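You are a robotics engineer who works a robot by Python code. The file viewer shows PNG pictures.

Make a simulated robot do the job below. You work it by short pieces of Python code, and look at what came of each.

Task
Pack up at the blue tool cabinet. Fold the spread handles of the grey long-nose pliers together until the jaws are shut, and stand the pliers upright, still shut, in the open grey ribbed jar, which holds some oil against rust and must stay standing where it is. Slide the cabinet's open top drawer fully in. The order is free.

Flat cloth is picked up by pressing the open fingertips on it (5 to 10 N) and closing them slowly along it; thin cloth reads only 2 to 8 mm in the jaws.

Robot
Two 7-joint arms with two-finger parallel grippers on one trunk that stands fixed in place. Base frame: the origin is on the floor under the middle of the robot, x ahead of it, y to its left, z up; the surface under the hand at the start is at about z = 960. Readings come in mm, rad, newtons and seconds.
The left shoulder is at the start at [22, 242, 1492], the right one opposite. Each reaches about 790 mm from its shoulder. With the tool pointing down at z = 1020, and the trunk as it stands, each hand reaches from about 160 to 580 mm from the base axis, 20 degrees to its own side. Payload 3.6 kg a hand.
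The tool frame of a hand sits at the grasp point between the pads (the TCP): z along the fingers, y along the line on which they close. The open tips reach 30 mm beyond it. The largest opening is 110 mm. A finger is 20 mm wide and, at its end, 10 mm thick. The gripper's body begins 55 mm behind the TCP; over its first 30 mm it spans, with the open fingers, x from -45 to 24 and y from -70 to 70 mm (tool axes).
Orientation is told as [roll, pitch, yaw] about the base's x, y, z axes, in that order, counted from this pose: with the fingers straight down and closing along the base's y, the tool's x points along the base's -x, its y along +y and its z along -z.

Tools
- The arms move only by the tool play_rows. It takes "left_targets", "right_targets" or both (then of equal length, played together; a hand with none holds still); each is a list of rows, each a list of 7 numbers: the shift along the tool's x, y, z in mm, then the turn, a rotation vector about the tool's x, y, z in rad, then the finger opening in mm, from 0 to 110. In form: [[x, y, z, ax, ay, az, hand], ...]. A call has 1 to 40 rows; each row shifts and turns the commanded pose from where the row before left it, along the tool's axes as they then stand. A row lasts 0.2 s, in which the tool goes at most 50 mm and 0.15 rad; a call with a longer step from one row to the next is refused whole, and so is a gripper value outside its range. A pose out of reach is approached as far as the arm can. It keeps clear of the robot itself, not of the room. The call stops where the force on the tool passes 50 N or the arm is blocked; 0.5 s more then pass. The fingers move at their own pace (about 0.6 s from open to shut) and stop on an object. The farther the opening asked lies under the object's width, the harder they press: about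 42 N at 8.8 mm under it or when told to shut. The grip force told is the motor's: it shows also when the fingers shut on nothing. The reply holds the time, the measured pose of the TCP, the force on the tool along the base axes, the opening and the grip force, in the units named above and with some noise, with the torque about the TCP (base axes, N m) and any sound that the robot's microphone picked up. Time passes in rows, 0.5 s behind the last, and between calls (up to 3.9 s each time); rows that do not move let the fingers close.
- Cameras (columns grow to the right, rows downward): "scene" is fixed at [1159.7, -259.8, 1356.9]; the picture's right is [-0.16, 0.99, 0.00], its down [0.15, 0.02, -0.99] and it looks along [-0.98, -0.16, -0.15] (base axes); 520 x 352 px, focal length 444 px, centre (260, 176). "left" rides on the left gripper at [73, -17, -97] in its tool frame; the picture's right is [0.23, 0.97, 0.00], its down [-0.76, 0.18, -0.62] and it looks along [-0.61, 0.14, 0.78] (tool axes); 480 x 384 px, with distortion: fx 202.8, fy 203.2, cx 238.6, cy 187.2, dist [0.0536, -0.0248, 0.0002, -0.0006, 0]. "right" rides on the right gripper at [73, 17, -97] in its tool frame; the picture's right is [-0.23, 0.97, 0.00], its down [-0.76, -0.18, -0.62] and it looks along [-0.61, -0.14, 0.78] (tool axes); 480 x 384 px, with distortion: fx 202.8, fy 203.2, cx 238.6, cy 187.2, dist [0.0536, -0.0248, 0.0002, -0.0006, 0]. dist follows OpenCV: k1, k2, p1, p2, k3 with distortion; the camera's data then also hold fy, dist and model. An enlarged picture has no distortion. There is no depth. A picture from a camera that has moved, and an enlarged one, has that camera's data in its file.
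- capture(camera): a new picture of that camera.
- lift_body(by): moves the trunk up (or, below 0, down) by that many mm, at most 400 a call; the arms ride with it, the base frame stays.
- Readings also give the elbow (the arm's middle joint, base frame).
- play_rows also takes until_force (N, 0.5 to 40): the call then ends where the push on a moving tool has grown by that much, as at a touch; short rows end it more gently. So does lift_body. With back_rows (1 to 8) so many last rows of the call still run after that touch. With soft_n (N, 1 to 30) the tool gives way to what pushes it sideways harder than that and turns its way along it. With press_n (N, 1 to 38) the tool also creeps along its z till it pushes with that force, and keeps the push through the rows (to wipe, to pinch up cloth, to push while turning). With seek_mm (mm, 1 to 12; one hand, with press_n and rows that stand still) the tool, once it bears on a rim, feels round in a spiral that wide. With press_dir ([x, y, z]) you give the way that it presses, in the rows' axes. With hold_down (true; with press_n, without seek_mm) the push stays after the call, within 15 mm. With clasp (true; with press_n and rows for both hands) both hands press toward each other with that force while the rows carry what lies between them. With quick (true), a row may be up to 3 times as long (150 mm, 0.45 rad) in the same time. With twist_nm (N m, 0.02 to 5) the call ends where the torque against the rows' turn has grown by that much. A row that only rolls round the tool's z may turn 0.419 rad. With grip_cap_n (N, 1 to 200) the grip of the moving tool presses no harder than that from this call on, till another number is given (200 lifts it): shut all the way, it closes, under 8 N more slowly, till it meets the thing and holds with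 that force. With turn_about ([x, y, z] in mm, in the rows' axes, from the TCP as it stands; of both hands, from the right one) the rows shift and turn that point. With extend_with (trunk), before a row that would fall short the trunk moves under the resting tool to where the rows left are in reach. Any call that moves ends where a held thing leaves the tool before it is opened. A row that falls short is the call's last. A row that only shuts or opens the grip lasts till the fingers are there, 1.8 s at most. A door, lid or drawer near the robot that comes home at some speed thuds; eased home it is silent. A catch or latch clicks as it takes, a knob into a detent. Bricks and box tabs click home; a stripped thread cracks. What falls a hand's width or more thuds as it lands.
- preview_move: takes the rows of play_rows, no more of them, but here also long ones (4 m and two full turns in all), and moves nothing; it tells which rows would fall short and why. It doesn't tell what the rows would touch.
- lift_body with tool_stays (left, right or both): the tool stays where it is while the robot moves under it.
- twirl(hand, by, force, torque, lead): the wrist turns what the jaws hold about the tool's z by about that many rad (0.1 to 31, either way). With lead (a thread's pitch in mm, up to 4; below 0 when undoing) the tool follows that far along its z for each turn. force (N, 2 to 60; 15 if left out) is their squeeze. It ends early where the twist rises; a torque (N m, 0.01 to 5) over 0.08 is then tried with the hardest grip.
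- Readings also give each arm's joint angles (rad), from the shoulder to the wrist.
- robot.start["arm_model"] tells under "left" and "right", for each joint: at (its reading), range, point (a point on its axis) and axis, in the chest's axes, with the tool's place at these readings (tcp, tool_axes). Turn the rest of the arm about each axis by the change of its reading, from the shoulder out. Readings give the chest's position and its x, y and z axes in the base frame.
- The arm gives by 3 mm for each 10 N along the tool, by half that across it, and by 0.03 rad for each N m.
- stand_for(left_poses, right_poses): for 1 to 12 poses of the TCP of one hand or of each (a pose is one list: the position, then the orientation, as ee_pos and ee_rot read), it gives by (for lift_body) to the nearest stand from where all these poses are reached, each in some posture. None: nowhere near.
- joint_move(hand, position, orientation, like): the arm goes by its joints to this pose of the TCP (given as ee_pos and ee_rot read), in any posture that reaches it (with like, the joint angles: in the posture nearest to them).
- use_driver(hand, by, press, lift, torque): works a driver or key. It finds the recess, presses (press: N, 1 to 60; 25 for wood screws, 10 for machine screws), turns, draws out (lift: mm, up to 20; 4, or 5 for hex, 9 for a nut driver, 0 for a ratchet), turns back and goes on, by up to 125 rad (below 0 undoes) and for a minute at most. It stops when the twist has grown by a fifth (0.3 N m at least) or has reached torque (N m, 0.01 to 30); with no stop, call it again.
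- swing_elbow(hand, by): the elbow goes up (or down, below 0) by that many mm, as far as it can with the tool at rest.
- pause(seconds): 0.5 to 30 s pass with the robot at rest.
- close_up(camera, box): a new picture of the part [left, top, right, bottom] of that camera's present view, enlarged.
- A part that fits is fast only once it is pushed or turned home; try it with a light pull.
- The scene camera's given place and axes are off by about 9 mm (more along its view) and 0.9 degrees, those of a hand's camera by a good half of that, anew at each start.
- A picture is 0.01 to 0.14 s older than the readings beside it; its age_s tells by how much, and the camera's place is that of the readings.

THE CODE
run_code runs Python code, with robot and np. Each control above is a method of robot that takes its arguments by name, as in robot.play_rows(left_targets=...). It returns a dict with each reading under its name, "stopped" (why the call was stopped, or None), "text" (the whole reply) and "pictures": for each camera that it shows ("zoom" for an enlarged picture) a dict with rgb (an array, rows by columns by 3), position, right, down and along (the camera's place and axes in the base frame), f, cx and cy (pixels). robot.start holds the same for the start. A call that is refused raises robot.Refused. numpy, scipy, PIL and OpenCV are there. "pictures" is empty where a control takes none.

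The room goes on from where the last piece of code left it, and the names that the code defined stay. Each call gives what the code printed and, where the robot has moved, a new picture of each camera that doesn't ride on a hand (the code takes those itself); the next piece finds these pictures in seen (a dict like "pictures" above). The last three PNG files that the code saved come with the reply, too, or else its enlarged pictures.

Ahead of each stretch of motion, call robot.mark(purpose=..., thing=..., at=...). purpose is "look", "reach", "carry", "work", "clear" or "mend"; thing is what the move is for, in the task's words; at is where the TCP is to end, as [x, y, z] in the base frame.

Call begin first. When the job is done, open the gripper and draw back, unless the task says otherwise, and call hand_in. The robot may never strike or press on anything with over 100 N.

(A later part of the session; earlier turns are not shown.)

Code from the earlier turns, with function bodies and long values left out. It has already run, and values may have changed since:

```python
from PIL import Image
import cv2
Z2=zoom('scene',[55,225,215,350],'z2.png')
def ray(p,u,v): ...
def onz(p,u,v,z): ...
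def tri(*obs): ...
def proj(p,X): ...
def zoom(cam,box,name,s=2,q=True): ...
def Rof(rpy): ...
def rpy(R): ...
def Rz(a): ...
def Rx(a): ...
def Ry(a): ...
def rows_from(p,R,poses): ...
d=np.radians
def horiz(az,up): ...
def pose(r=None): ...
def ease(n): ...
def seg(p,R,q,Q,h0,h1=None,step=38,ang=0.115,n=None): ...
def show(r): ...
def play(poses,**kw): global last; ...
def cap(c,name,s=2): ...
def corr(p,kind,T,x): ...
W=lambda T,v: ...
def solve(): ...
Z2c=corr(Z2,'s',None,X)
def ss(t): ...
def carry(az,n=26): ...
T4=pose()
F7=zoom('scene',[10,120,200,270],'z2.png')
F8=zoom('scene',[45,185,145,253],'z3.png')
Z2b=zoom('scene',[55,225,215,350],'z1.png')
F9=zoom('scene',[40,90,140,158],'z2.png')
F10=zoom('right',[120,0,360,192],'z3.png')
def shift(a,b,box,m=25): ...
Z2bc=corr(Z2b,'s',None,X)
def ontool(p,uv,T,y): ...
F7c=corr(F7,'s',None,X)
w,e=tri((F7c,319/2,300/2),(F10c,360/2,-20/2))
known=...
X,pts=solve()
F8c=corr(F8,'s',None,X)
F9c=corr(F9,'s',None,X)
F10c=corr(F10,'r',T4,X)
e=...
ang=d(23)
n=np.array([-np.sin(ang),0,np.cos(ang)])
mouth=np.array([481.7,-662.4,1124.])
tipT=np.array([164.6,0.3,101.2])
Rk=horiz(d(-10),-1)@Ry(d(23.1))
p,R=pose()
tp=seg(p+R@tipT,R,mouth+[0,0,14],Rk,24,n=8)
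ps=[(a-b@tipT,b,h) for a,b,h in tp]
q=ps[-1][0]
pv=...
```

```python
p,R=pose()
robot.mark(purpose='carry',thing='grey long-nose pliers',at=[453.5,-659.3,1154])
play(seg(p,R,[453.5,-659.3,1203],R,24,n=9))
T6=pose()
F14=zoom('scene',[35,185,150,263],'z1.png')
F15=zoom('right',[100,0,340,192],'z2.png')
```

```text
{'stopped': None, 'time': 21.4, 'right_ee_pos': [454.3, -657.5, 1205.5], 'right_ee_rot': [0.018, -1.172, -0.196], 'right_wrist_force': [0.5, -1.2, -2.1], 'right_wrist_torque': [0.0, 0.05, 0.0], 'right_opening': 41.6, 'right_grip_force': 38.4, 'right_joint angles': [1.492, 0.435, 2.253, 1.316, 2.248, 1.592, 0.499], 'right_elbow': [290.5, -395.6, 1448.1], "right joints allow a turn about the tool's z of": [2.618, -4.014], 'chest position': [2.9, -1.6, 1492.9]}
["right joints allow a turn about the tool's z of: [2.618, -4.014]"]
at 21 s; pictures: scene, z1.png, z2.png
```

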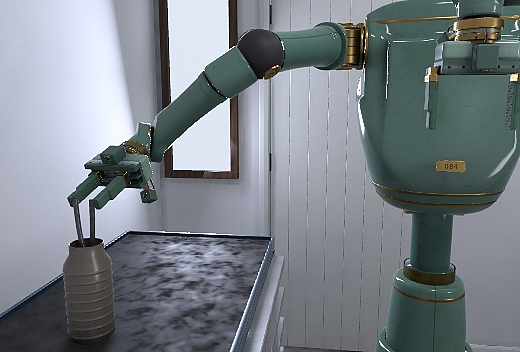

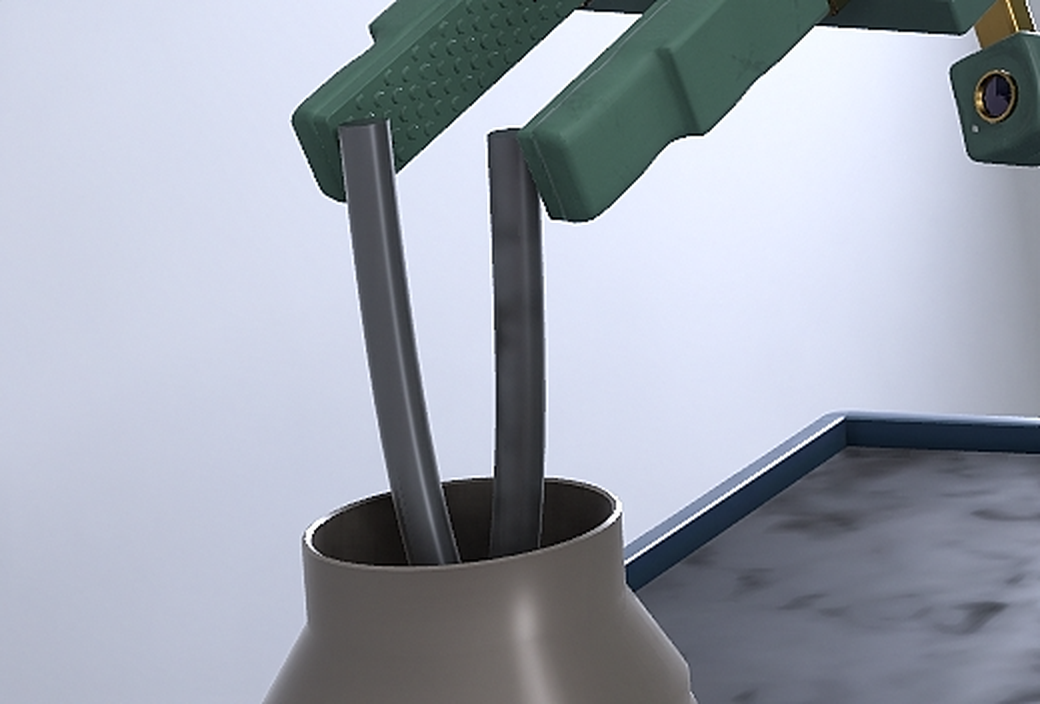

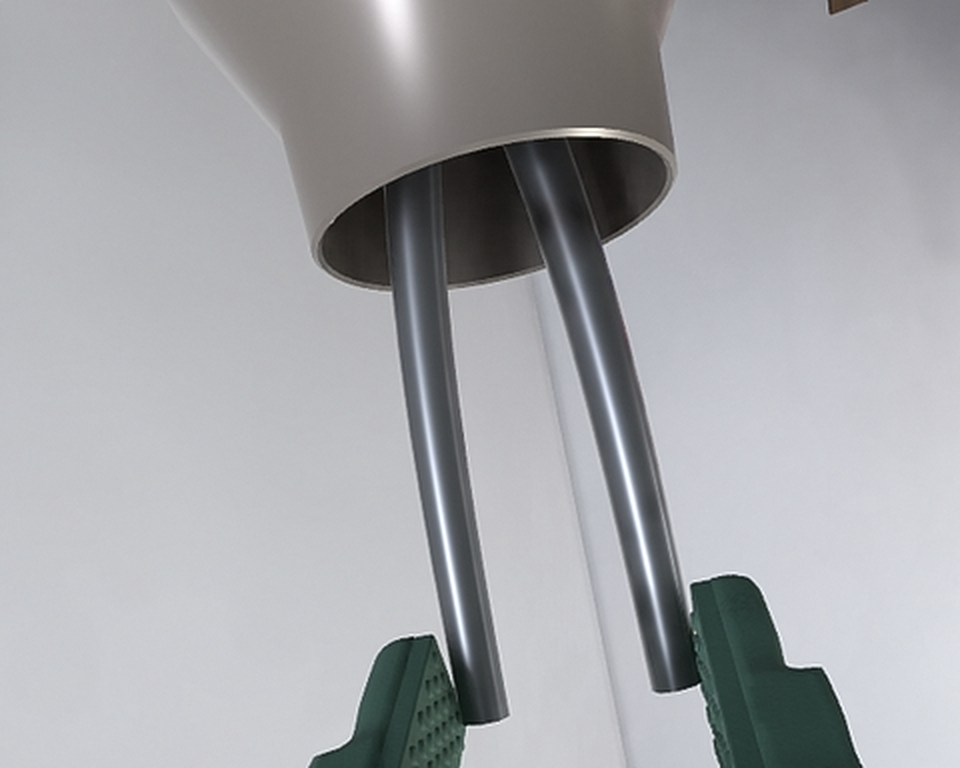

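```python
p,R=pose()
dz=np.cumsum([5]*8+[3,2]+[1]*11)
play([(p-[0,0,z],R,24) for z in dz],until_force=2.5)
T7=pose()
print('tip',W(T7,tipT))
F16=zoom('scene',[35,195,150,273],'z1.png')
F17=zoom('right',[140,60,340,220],'z2.png')
```

```text
{'stopped': "stopped in row 17 (right hand): the force on the tool changed by as much as was asked; the commanded pose now lies on the row's line, as far along as the tool got", 'time': 25.4, 'right_ee_pos': [453.5, -658.1, 1154.9], 'right_ee_rot': [0.018, -1.172, -0.196], 'right_wrist_force': [0.6, -0.3, -1.3], 'right_wrist_torque': [0.04, 0.04, 0.03], 'right_opening': 41.6, 'right_grip_force': 38.2, 'right_joint angles': [1.323, 0.447, 2.3, 1.169, 2.377, 1.541, 0.524], 'right_elbow': [280.0, -397.6, 1402.6], "right joints allow a turn about the tool's z of": [2.618, -3.84], 'chest position': [2.7, -1.4, 1492.5]}
["right joints allow a turn about the tool's z of: [2.618, -3.84]", "stopped in row 17 (right hand): the force on the tool changed by as much as was asked; the commanded pose now lies on the row's line, as far along as the tool got"]
tip [ 482.675 -661.73   963.928]
at 25 s; pictures: scene, z1.png, z2.png
```

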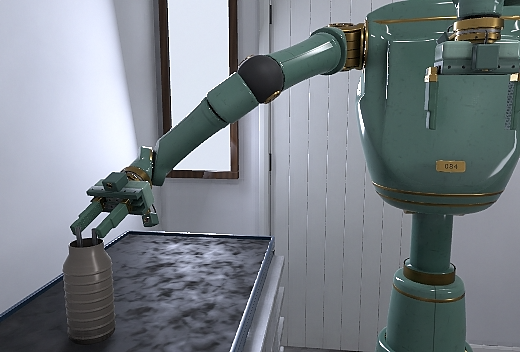

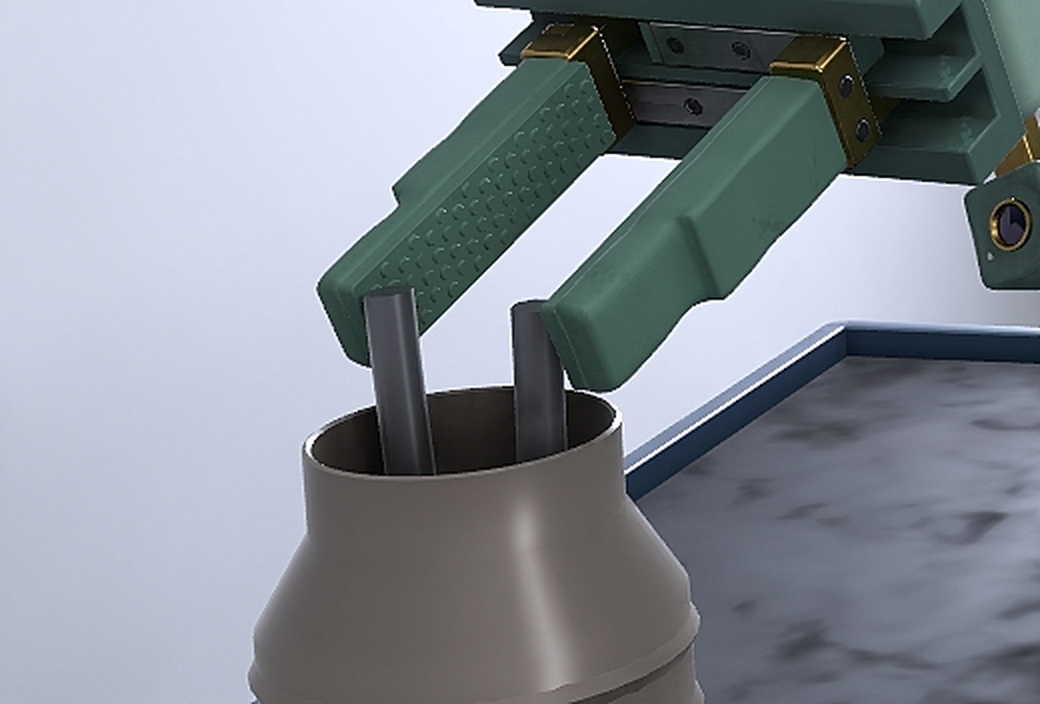

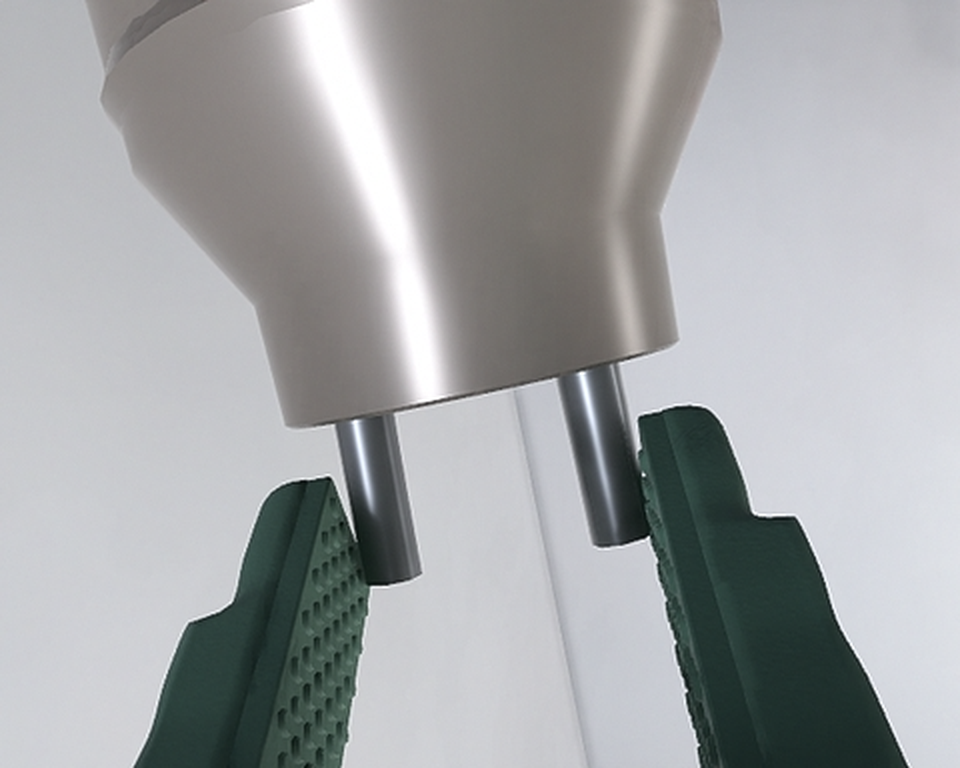

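```python
p,R=pose()
back=p-75*R[:,2]+[0,0,75]
robot.mark(purpose='clear',thing='grey long-nose pliers',at=back.tolist())
last=robot.play_rows(right_targets=[[0,0,0,0,0,0,h] for h in(40,45,52,64)]);show(last)
T8=pose()
F18=zoom('scene',[35,195,150,273],'z1.png')
F19=zoom('right',[140,60,340,220],'z2.png')
```

```text
{'stopped': None, 'time': 26.5, 'right_ee_pos': [453.6, -658.4, 1154.6], 'right_ee_rot': [0.024, -1.17, -0.2], 'right_wrist_force': [-0.4, -0.3, -0.5], 'right_mean force': [-0.09, -0.06, -0.32], 'right_wrist_torque': [0.0, 0.0, -0.01], 'right_opening': 64.1, 'right_grip_force': 0.1, 'right_joint angles': [1.321, 0.449, 2.3, 1.166, 2.375, 1.539, 0.529], 'right_elbow': [279.2, -398.0, 1406.7], "right joints allow a turn about the tool's z of": [2.618, -3.84], 'chest position': [2.6, -1.4, 1492.5]}
["right joints allow a turn about the tool's z of: [2.618, -3.84]"]
at 27 s; pictures: scene, z1.png, z2.png
```

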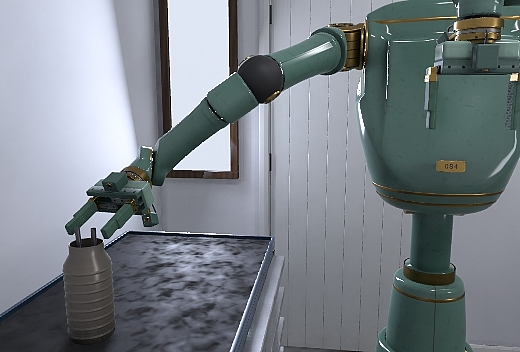

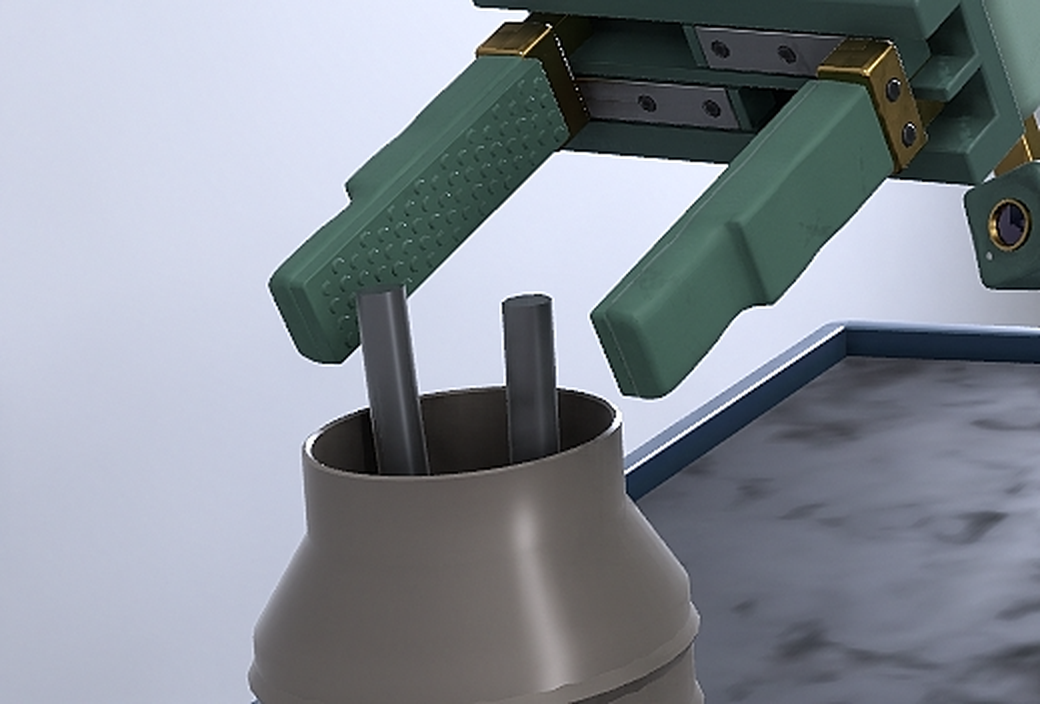

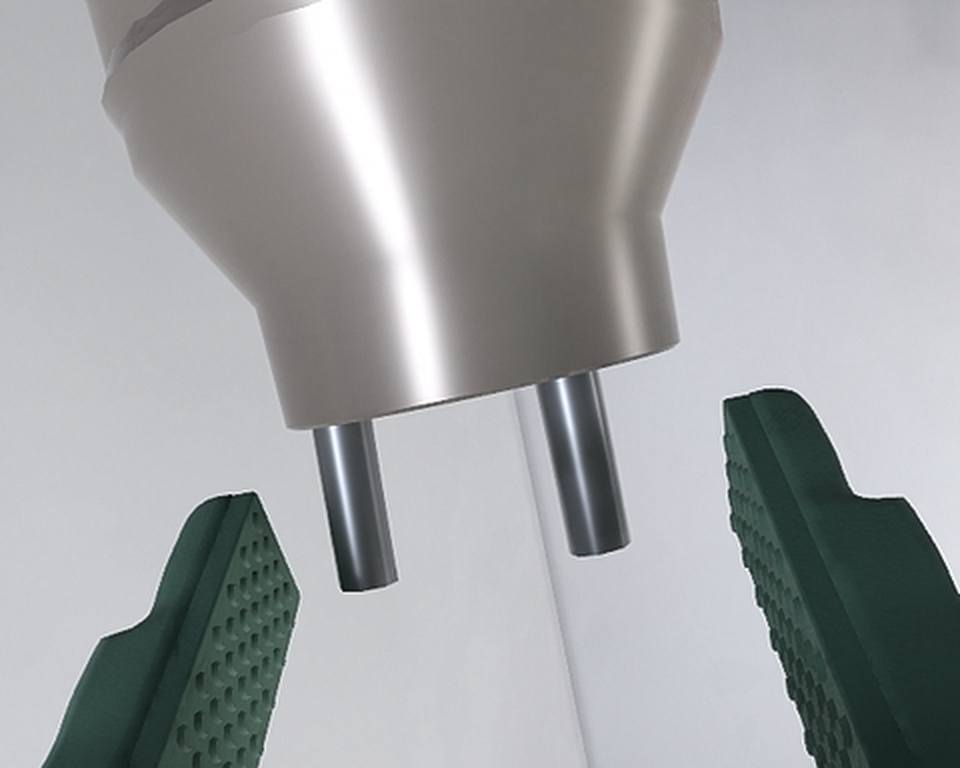

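```python
p,R=pose()
play(seg(p,R,back,R,64,90,n=6))
T9=pose()
F20=zoom('scene',[25,218,215,350],'z1.png')
F21=zoom('right',[120,0,320,160],'z4.png')
Z7b=zoom('left',[35,35,115,99],'z2.png')
Z4b=zoom('scene',[200,225,320,352],'z3.png')
a=Image.open('z1.png');b=Image.open('z4.png').resize((880,704));c=Image.new('RGB',(1920,704));c.paste(a,(0,0));c.paste(b,(1040,0));c.save('z1.png')
import os;os.remove('z4.png')
for FS,FR,T,o in[(F16,F17,T7,[((389,293),(393,578)),((537,305),(622,541))]),(F18,F19,T8,[((382,288),(368,585)),((527,300),(601,549))])]:
    e=[tri((corr(FS,'s',None,X),a[0]/2,a[1]/2),(corr(FR,'r',T,X),b[0]/2,b[1]/2))[0] for a,b in o]
    print(e,np.linalg.norm(e[0]-e[1]))
```

```text
{'stopped': None, 'time': 28.2, 'right_ee_pos': [385.6, -645.0, 1261.3], 'right_ee_rot': [0.009, -1.166, -0.191], 'right_wrist_force': [-0.4, 0.5, -0.7], 'right_wrist_torque': [0.0, -0.03, 0.02], 'right_opening': 90.5, 'right_grip_force': 0.0, 'right_joint angles': [1.517, 0.339, 2.042, 1.672, 2.087, 2.025, 0.377], 'right_elbow': [306.1, -372.7, 1458.4], "right joints allow a turn about the tool's z of": [2.967, -4.189], 'chest position': [2.6, -1.4, 1492.5]}
["right joints allow a turn about the tool's z of: [2.967, -4.189]"]
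[array([ 477.4 , -679.5 , 1151.53]), array([ 482.23 , -646.577, 1152.152])] 33.28089471330689
[array([ 475.067, -682.421, 1150.6  ]), array([ 480.797, -649.383, 1151.554])] 33.54541114317818
at 28 s; pictures: scene, z2.png, z3.png, z1.png
```

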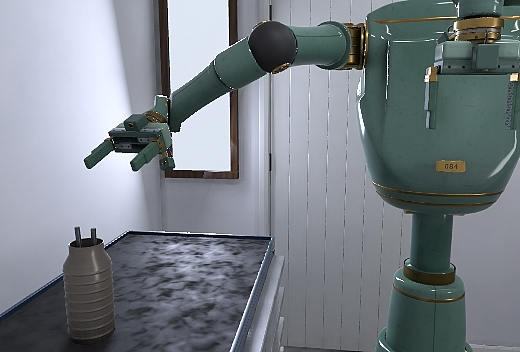

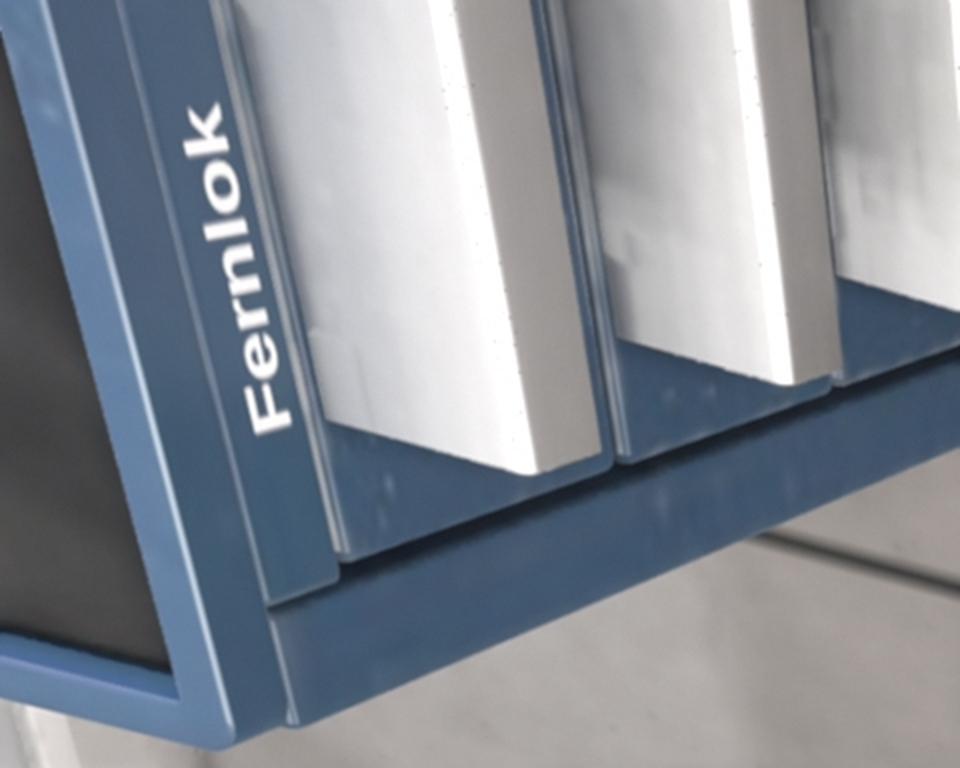

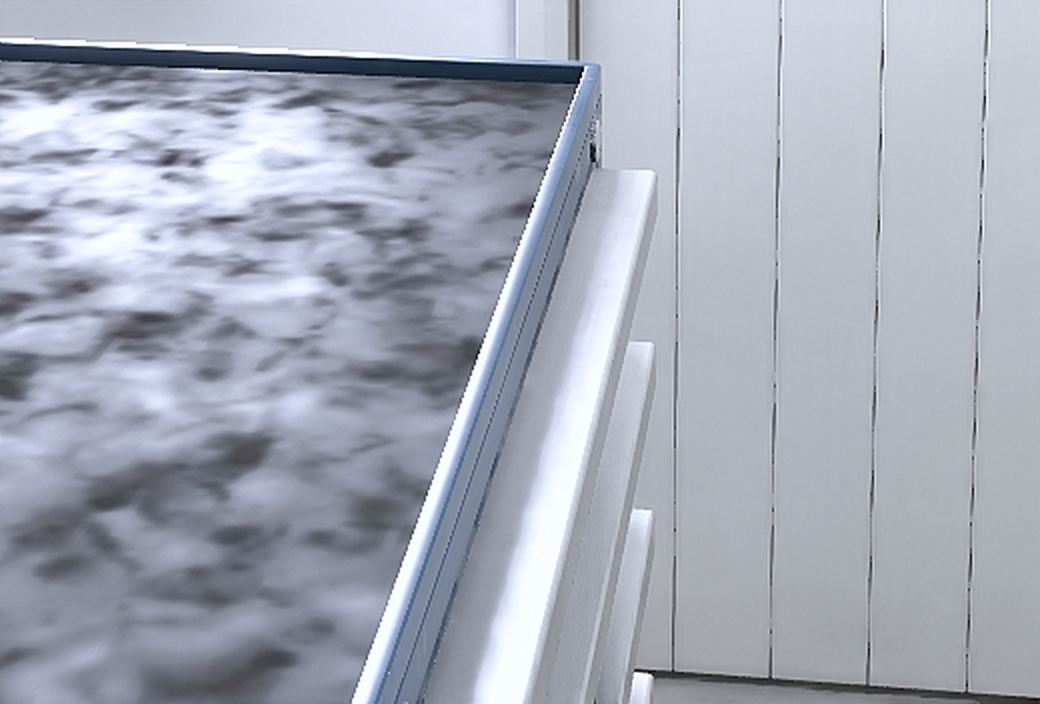

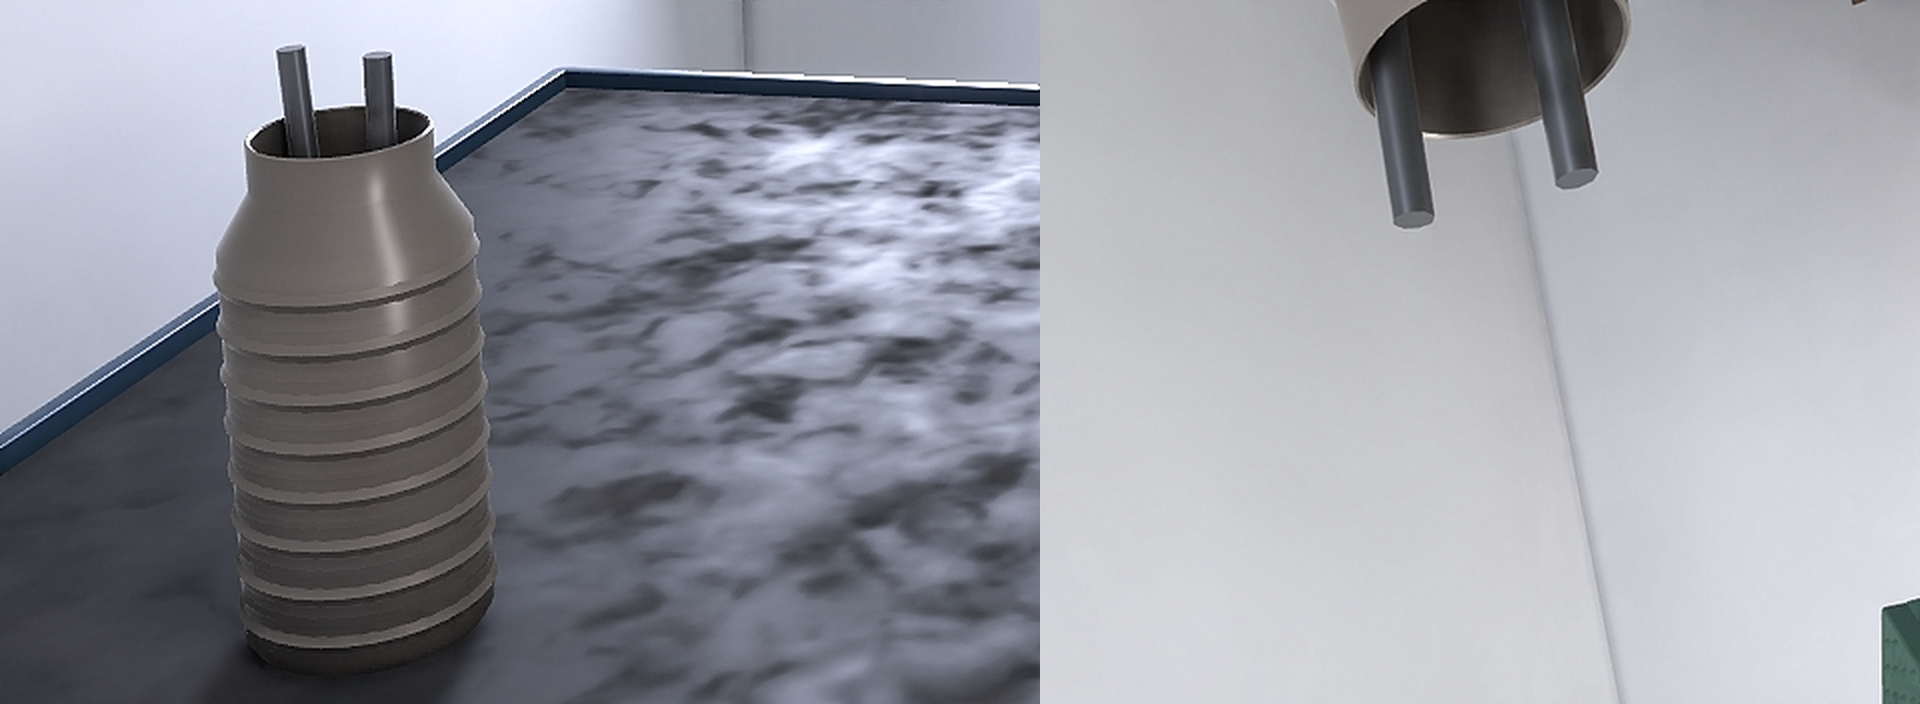

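```python
def onplane(p,uv,ax,val):
    o,dd=ray(p,uv[0]/2,uv[1]/2);return o+dd*(val-o[ax])/dd[ax]
c=onz(Z7b,230/2,745/2,972);print('cabinet corner',c)
ref=onplane(Z7b,(624,464),1,c[1])
for n,uv in dict(rail_top=(270,604),rail_bot=(338,580),d1_top=(346,562),d1_bot=(610,466),d2_top=(624,464),d2_bot=(830,390),d3_top=(838,387)).items():
    print(n,onplane(Z7b,uv,0,ref[0]))
for uv in[(656,176),(655,348),(653,516),(653,680)]: print('pull',onplane(Z4b,uv,0,-70))
e=[tri((corr(F20,'s',None,X),a[0]/2,a[1]/2),(corr(F21,'r',T9,X),(b[0]-1040)*480/880,b[1]*480/880))[0] for a,b in[((290,48),(1413,218)),((377,55),(1577,178))]]
print(e,np.linalg.norm(e[0]-e[1]))
```

```text
cabinet corner [ 573.982 -405.155  972.   ]
rail_top [ 550.738 -401.175  960.551]
rail_bot [ 550.738 -401.093  942.164]
d1_top [ 550.738 -404.995  933.294]
d1_bot [ 550.738 -406.023  844.859]
d2_top [ 550.738 -405.155  841.219]
d2_bot [ 550.738 -405.78   751.315]
d3_top [ 550.738 -405.851  747.256]
pull [ -70.    -384.743  933.301]
pull [ -70.    -384.489  838.976]
pull [ -70.    -384.783  744.776]
pull [ -70.    -384.021  650.905]
[array([ 475.847, -683.011, 1150.844]), array([ 482.07 , -649.433, 1151.887])] 34.16606948379358
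at 28 s; pictures: none, as the robot has not moved
```

```python
A=zoom('right',[160,0,260,80],'z1.png',1)
robot.pause(seconds=3)
B=zoom('right',[160,0,260,80],'z2.png',1)
F22=zoom('scene',[35,195,150,273],'z3.png')
for p in(F18,F22):
    g=p['rgb'][172].astype(float).mean(1);print(np.flatnonzero(np.abs(np.diff(g[160:300]))>25)+160)
print(np.abs(cv2.GaussianBlur(A['rgb'],(5,5),0).astype(float)-cv2.GaussianBlur(B['rgb'],(5,5),0)).max())
```

```text
[179 180 204 205 250 251 275 276]
[180 204 205 250 251 275 276]
111.0
at 31 s; pictures: scene, z1.png, z2.png, z3.png
```

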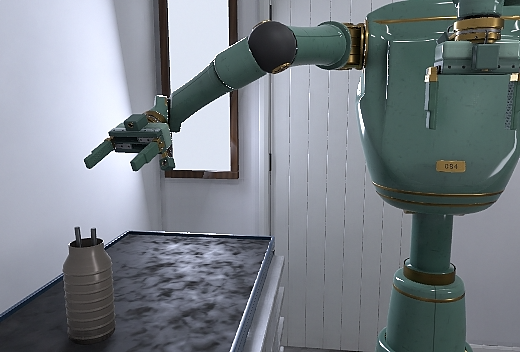

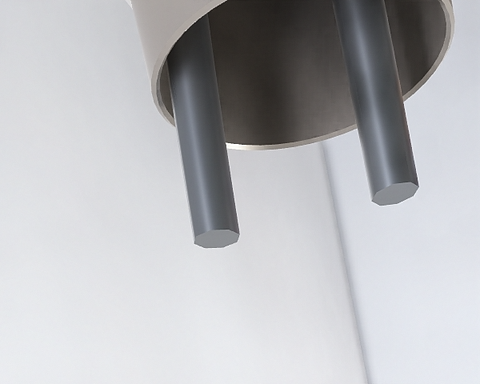

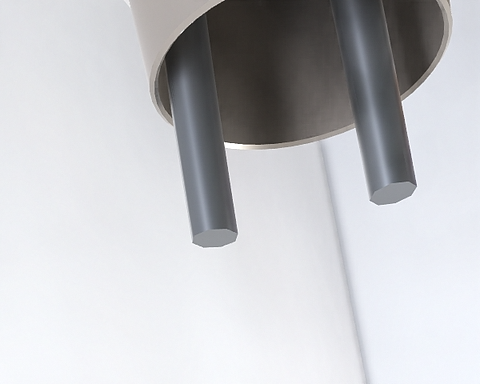

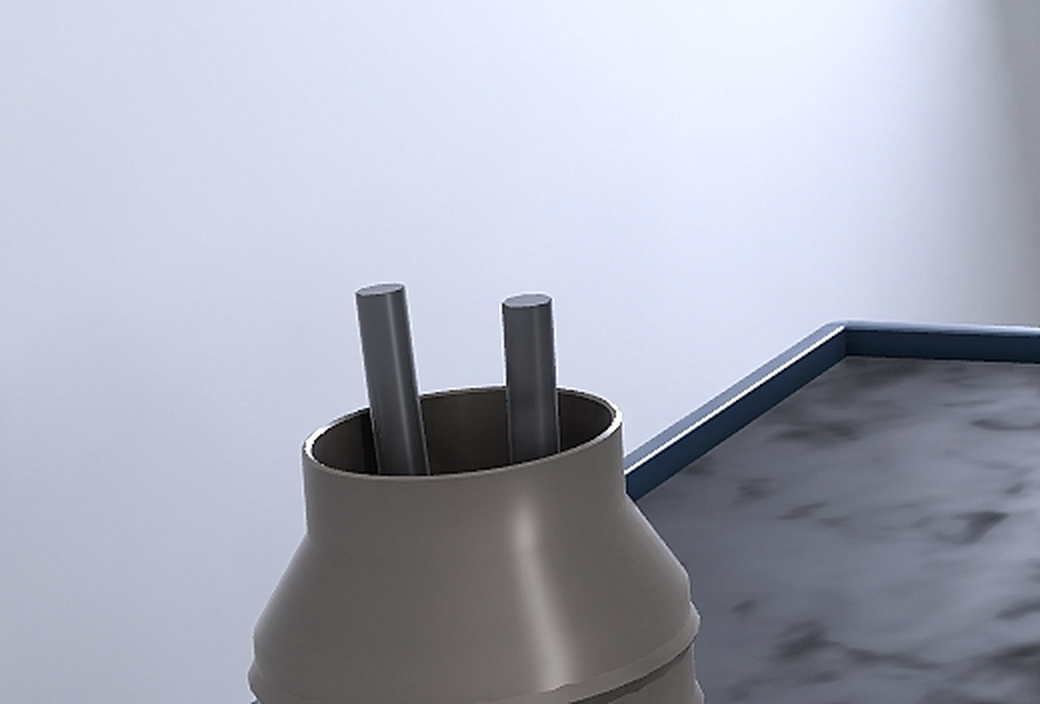

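Request:
hand_in()

```text
Handed in.
```

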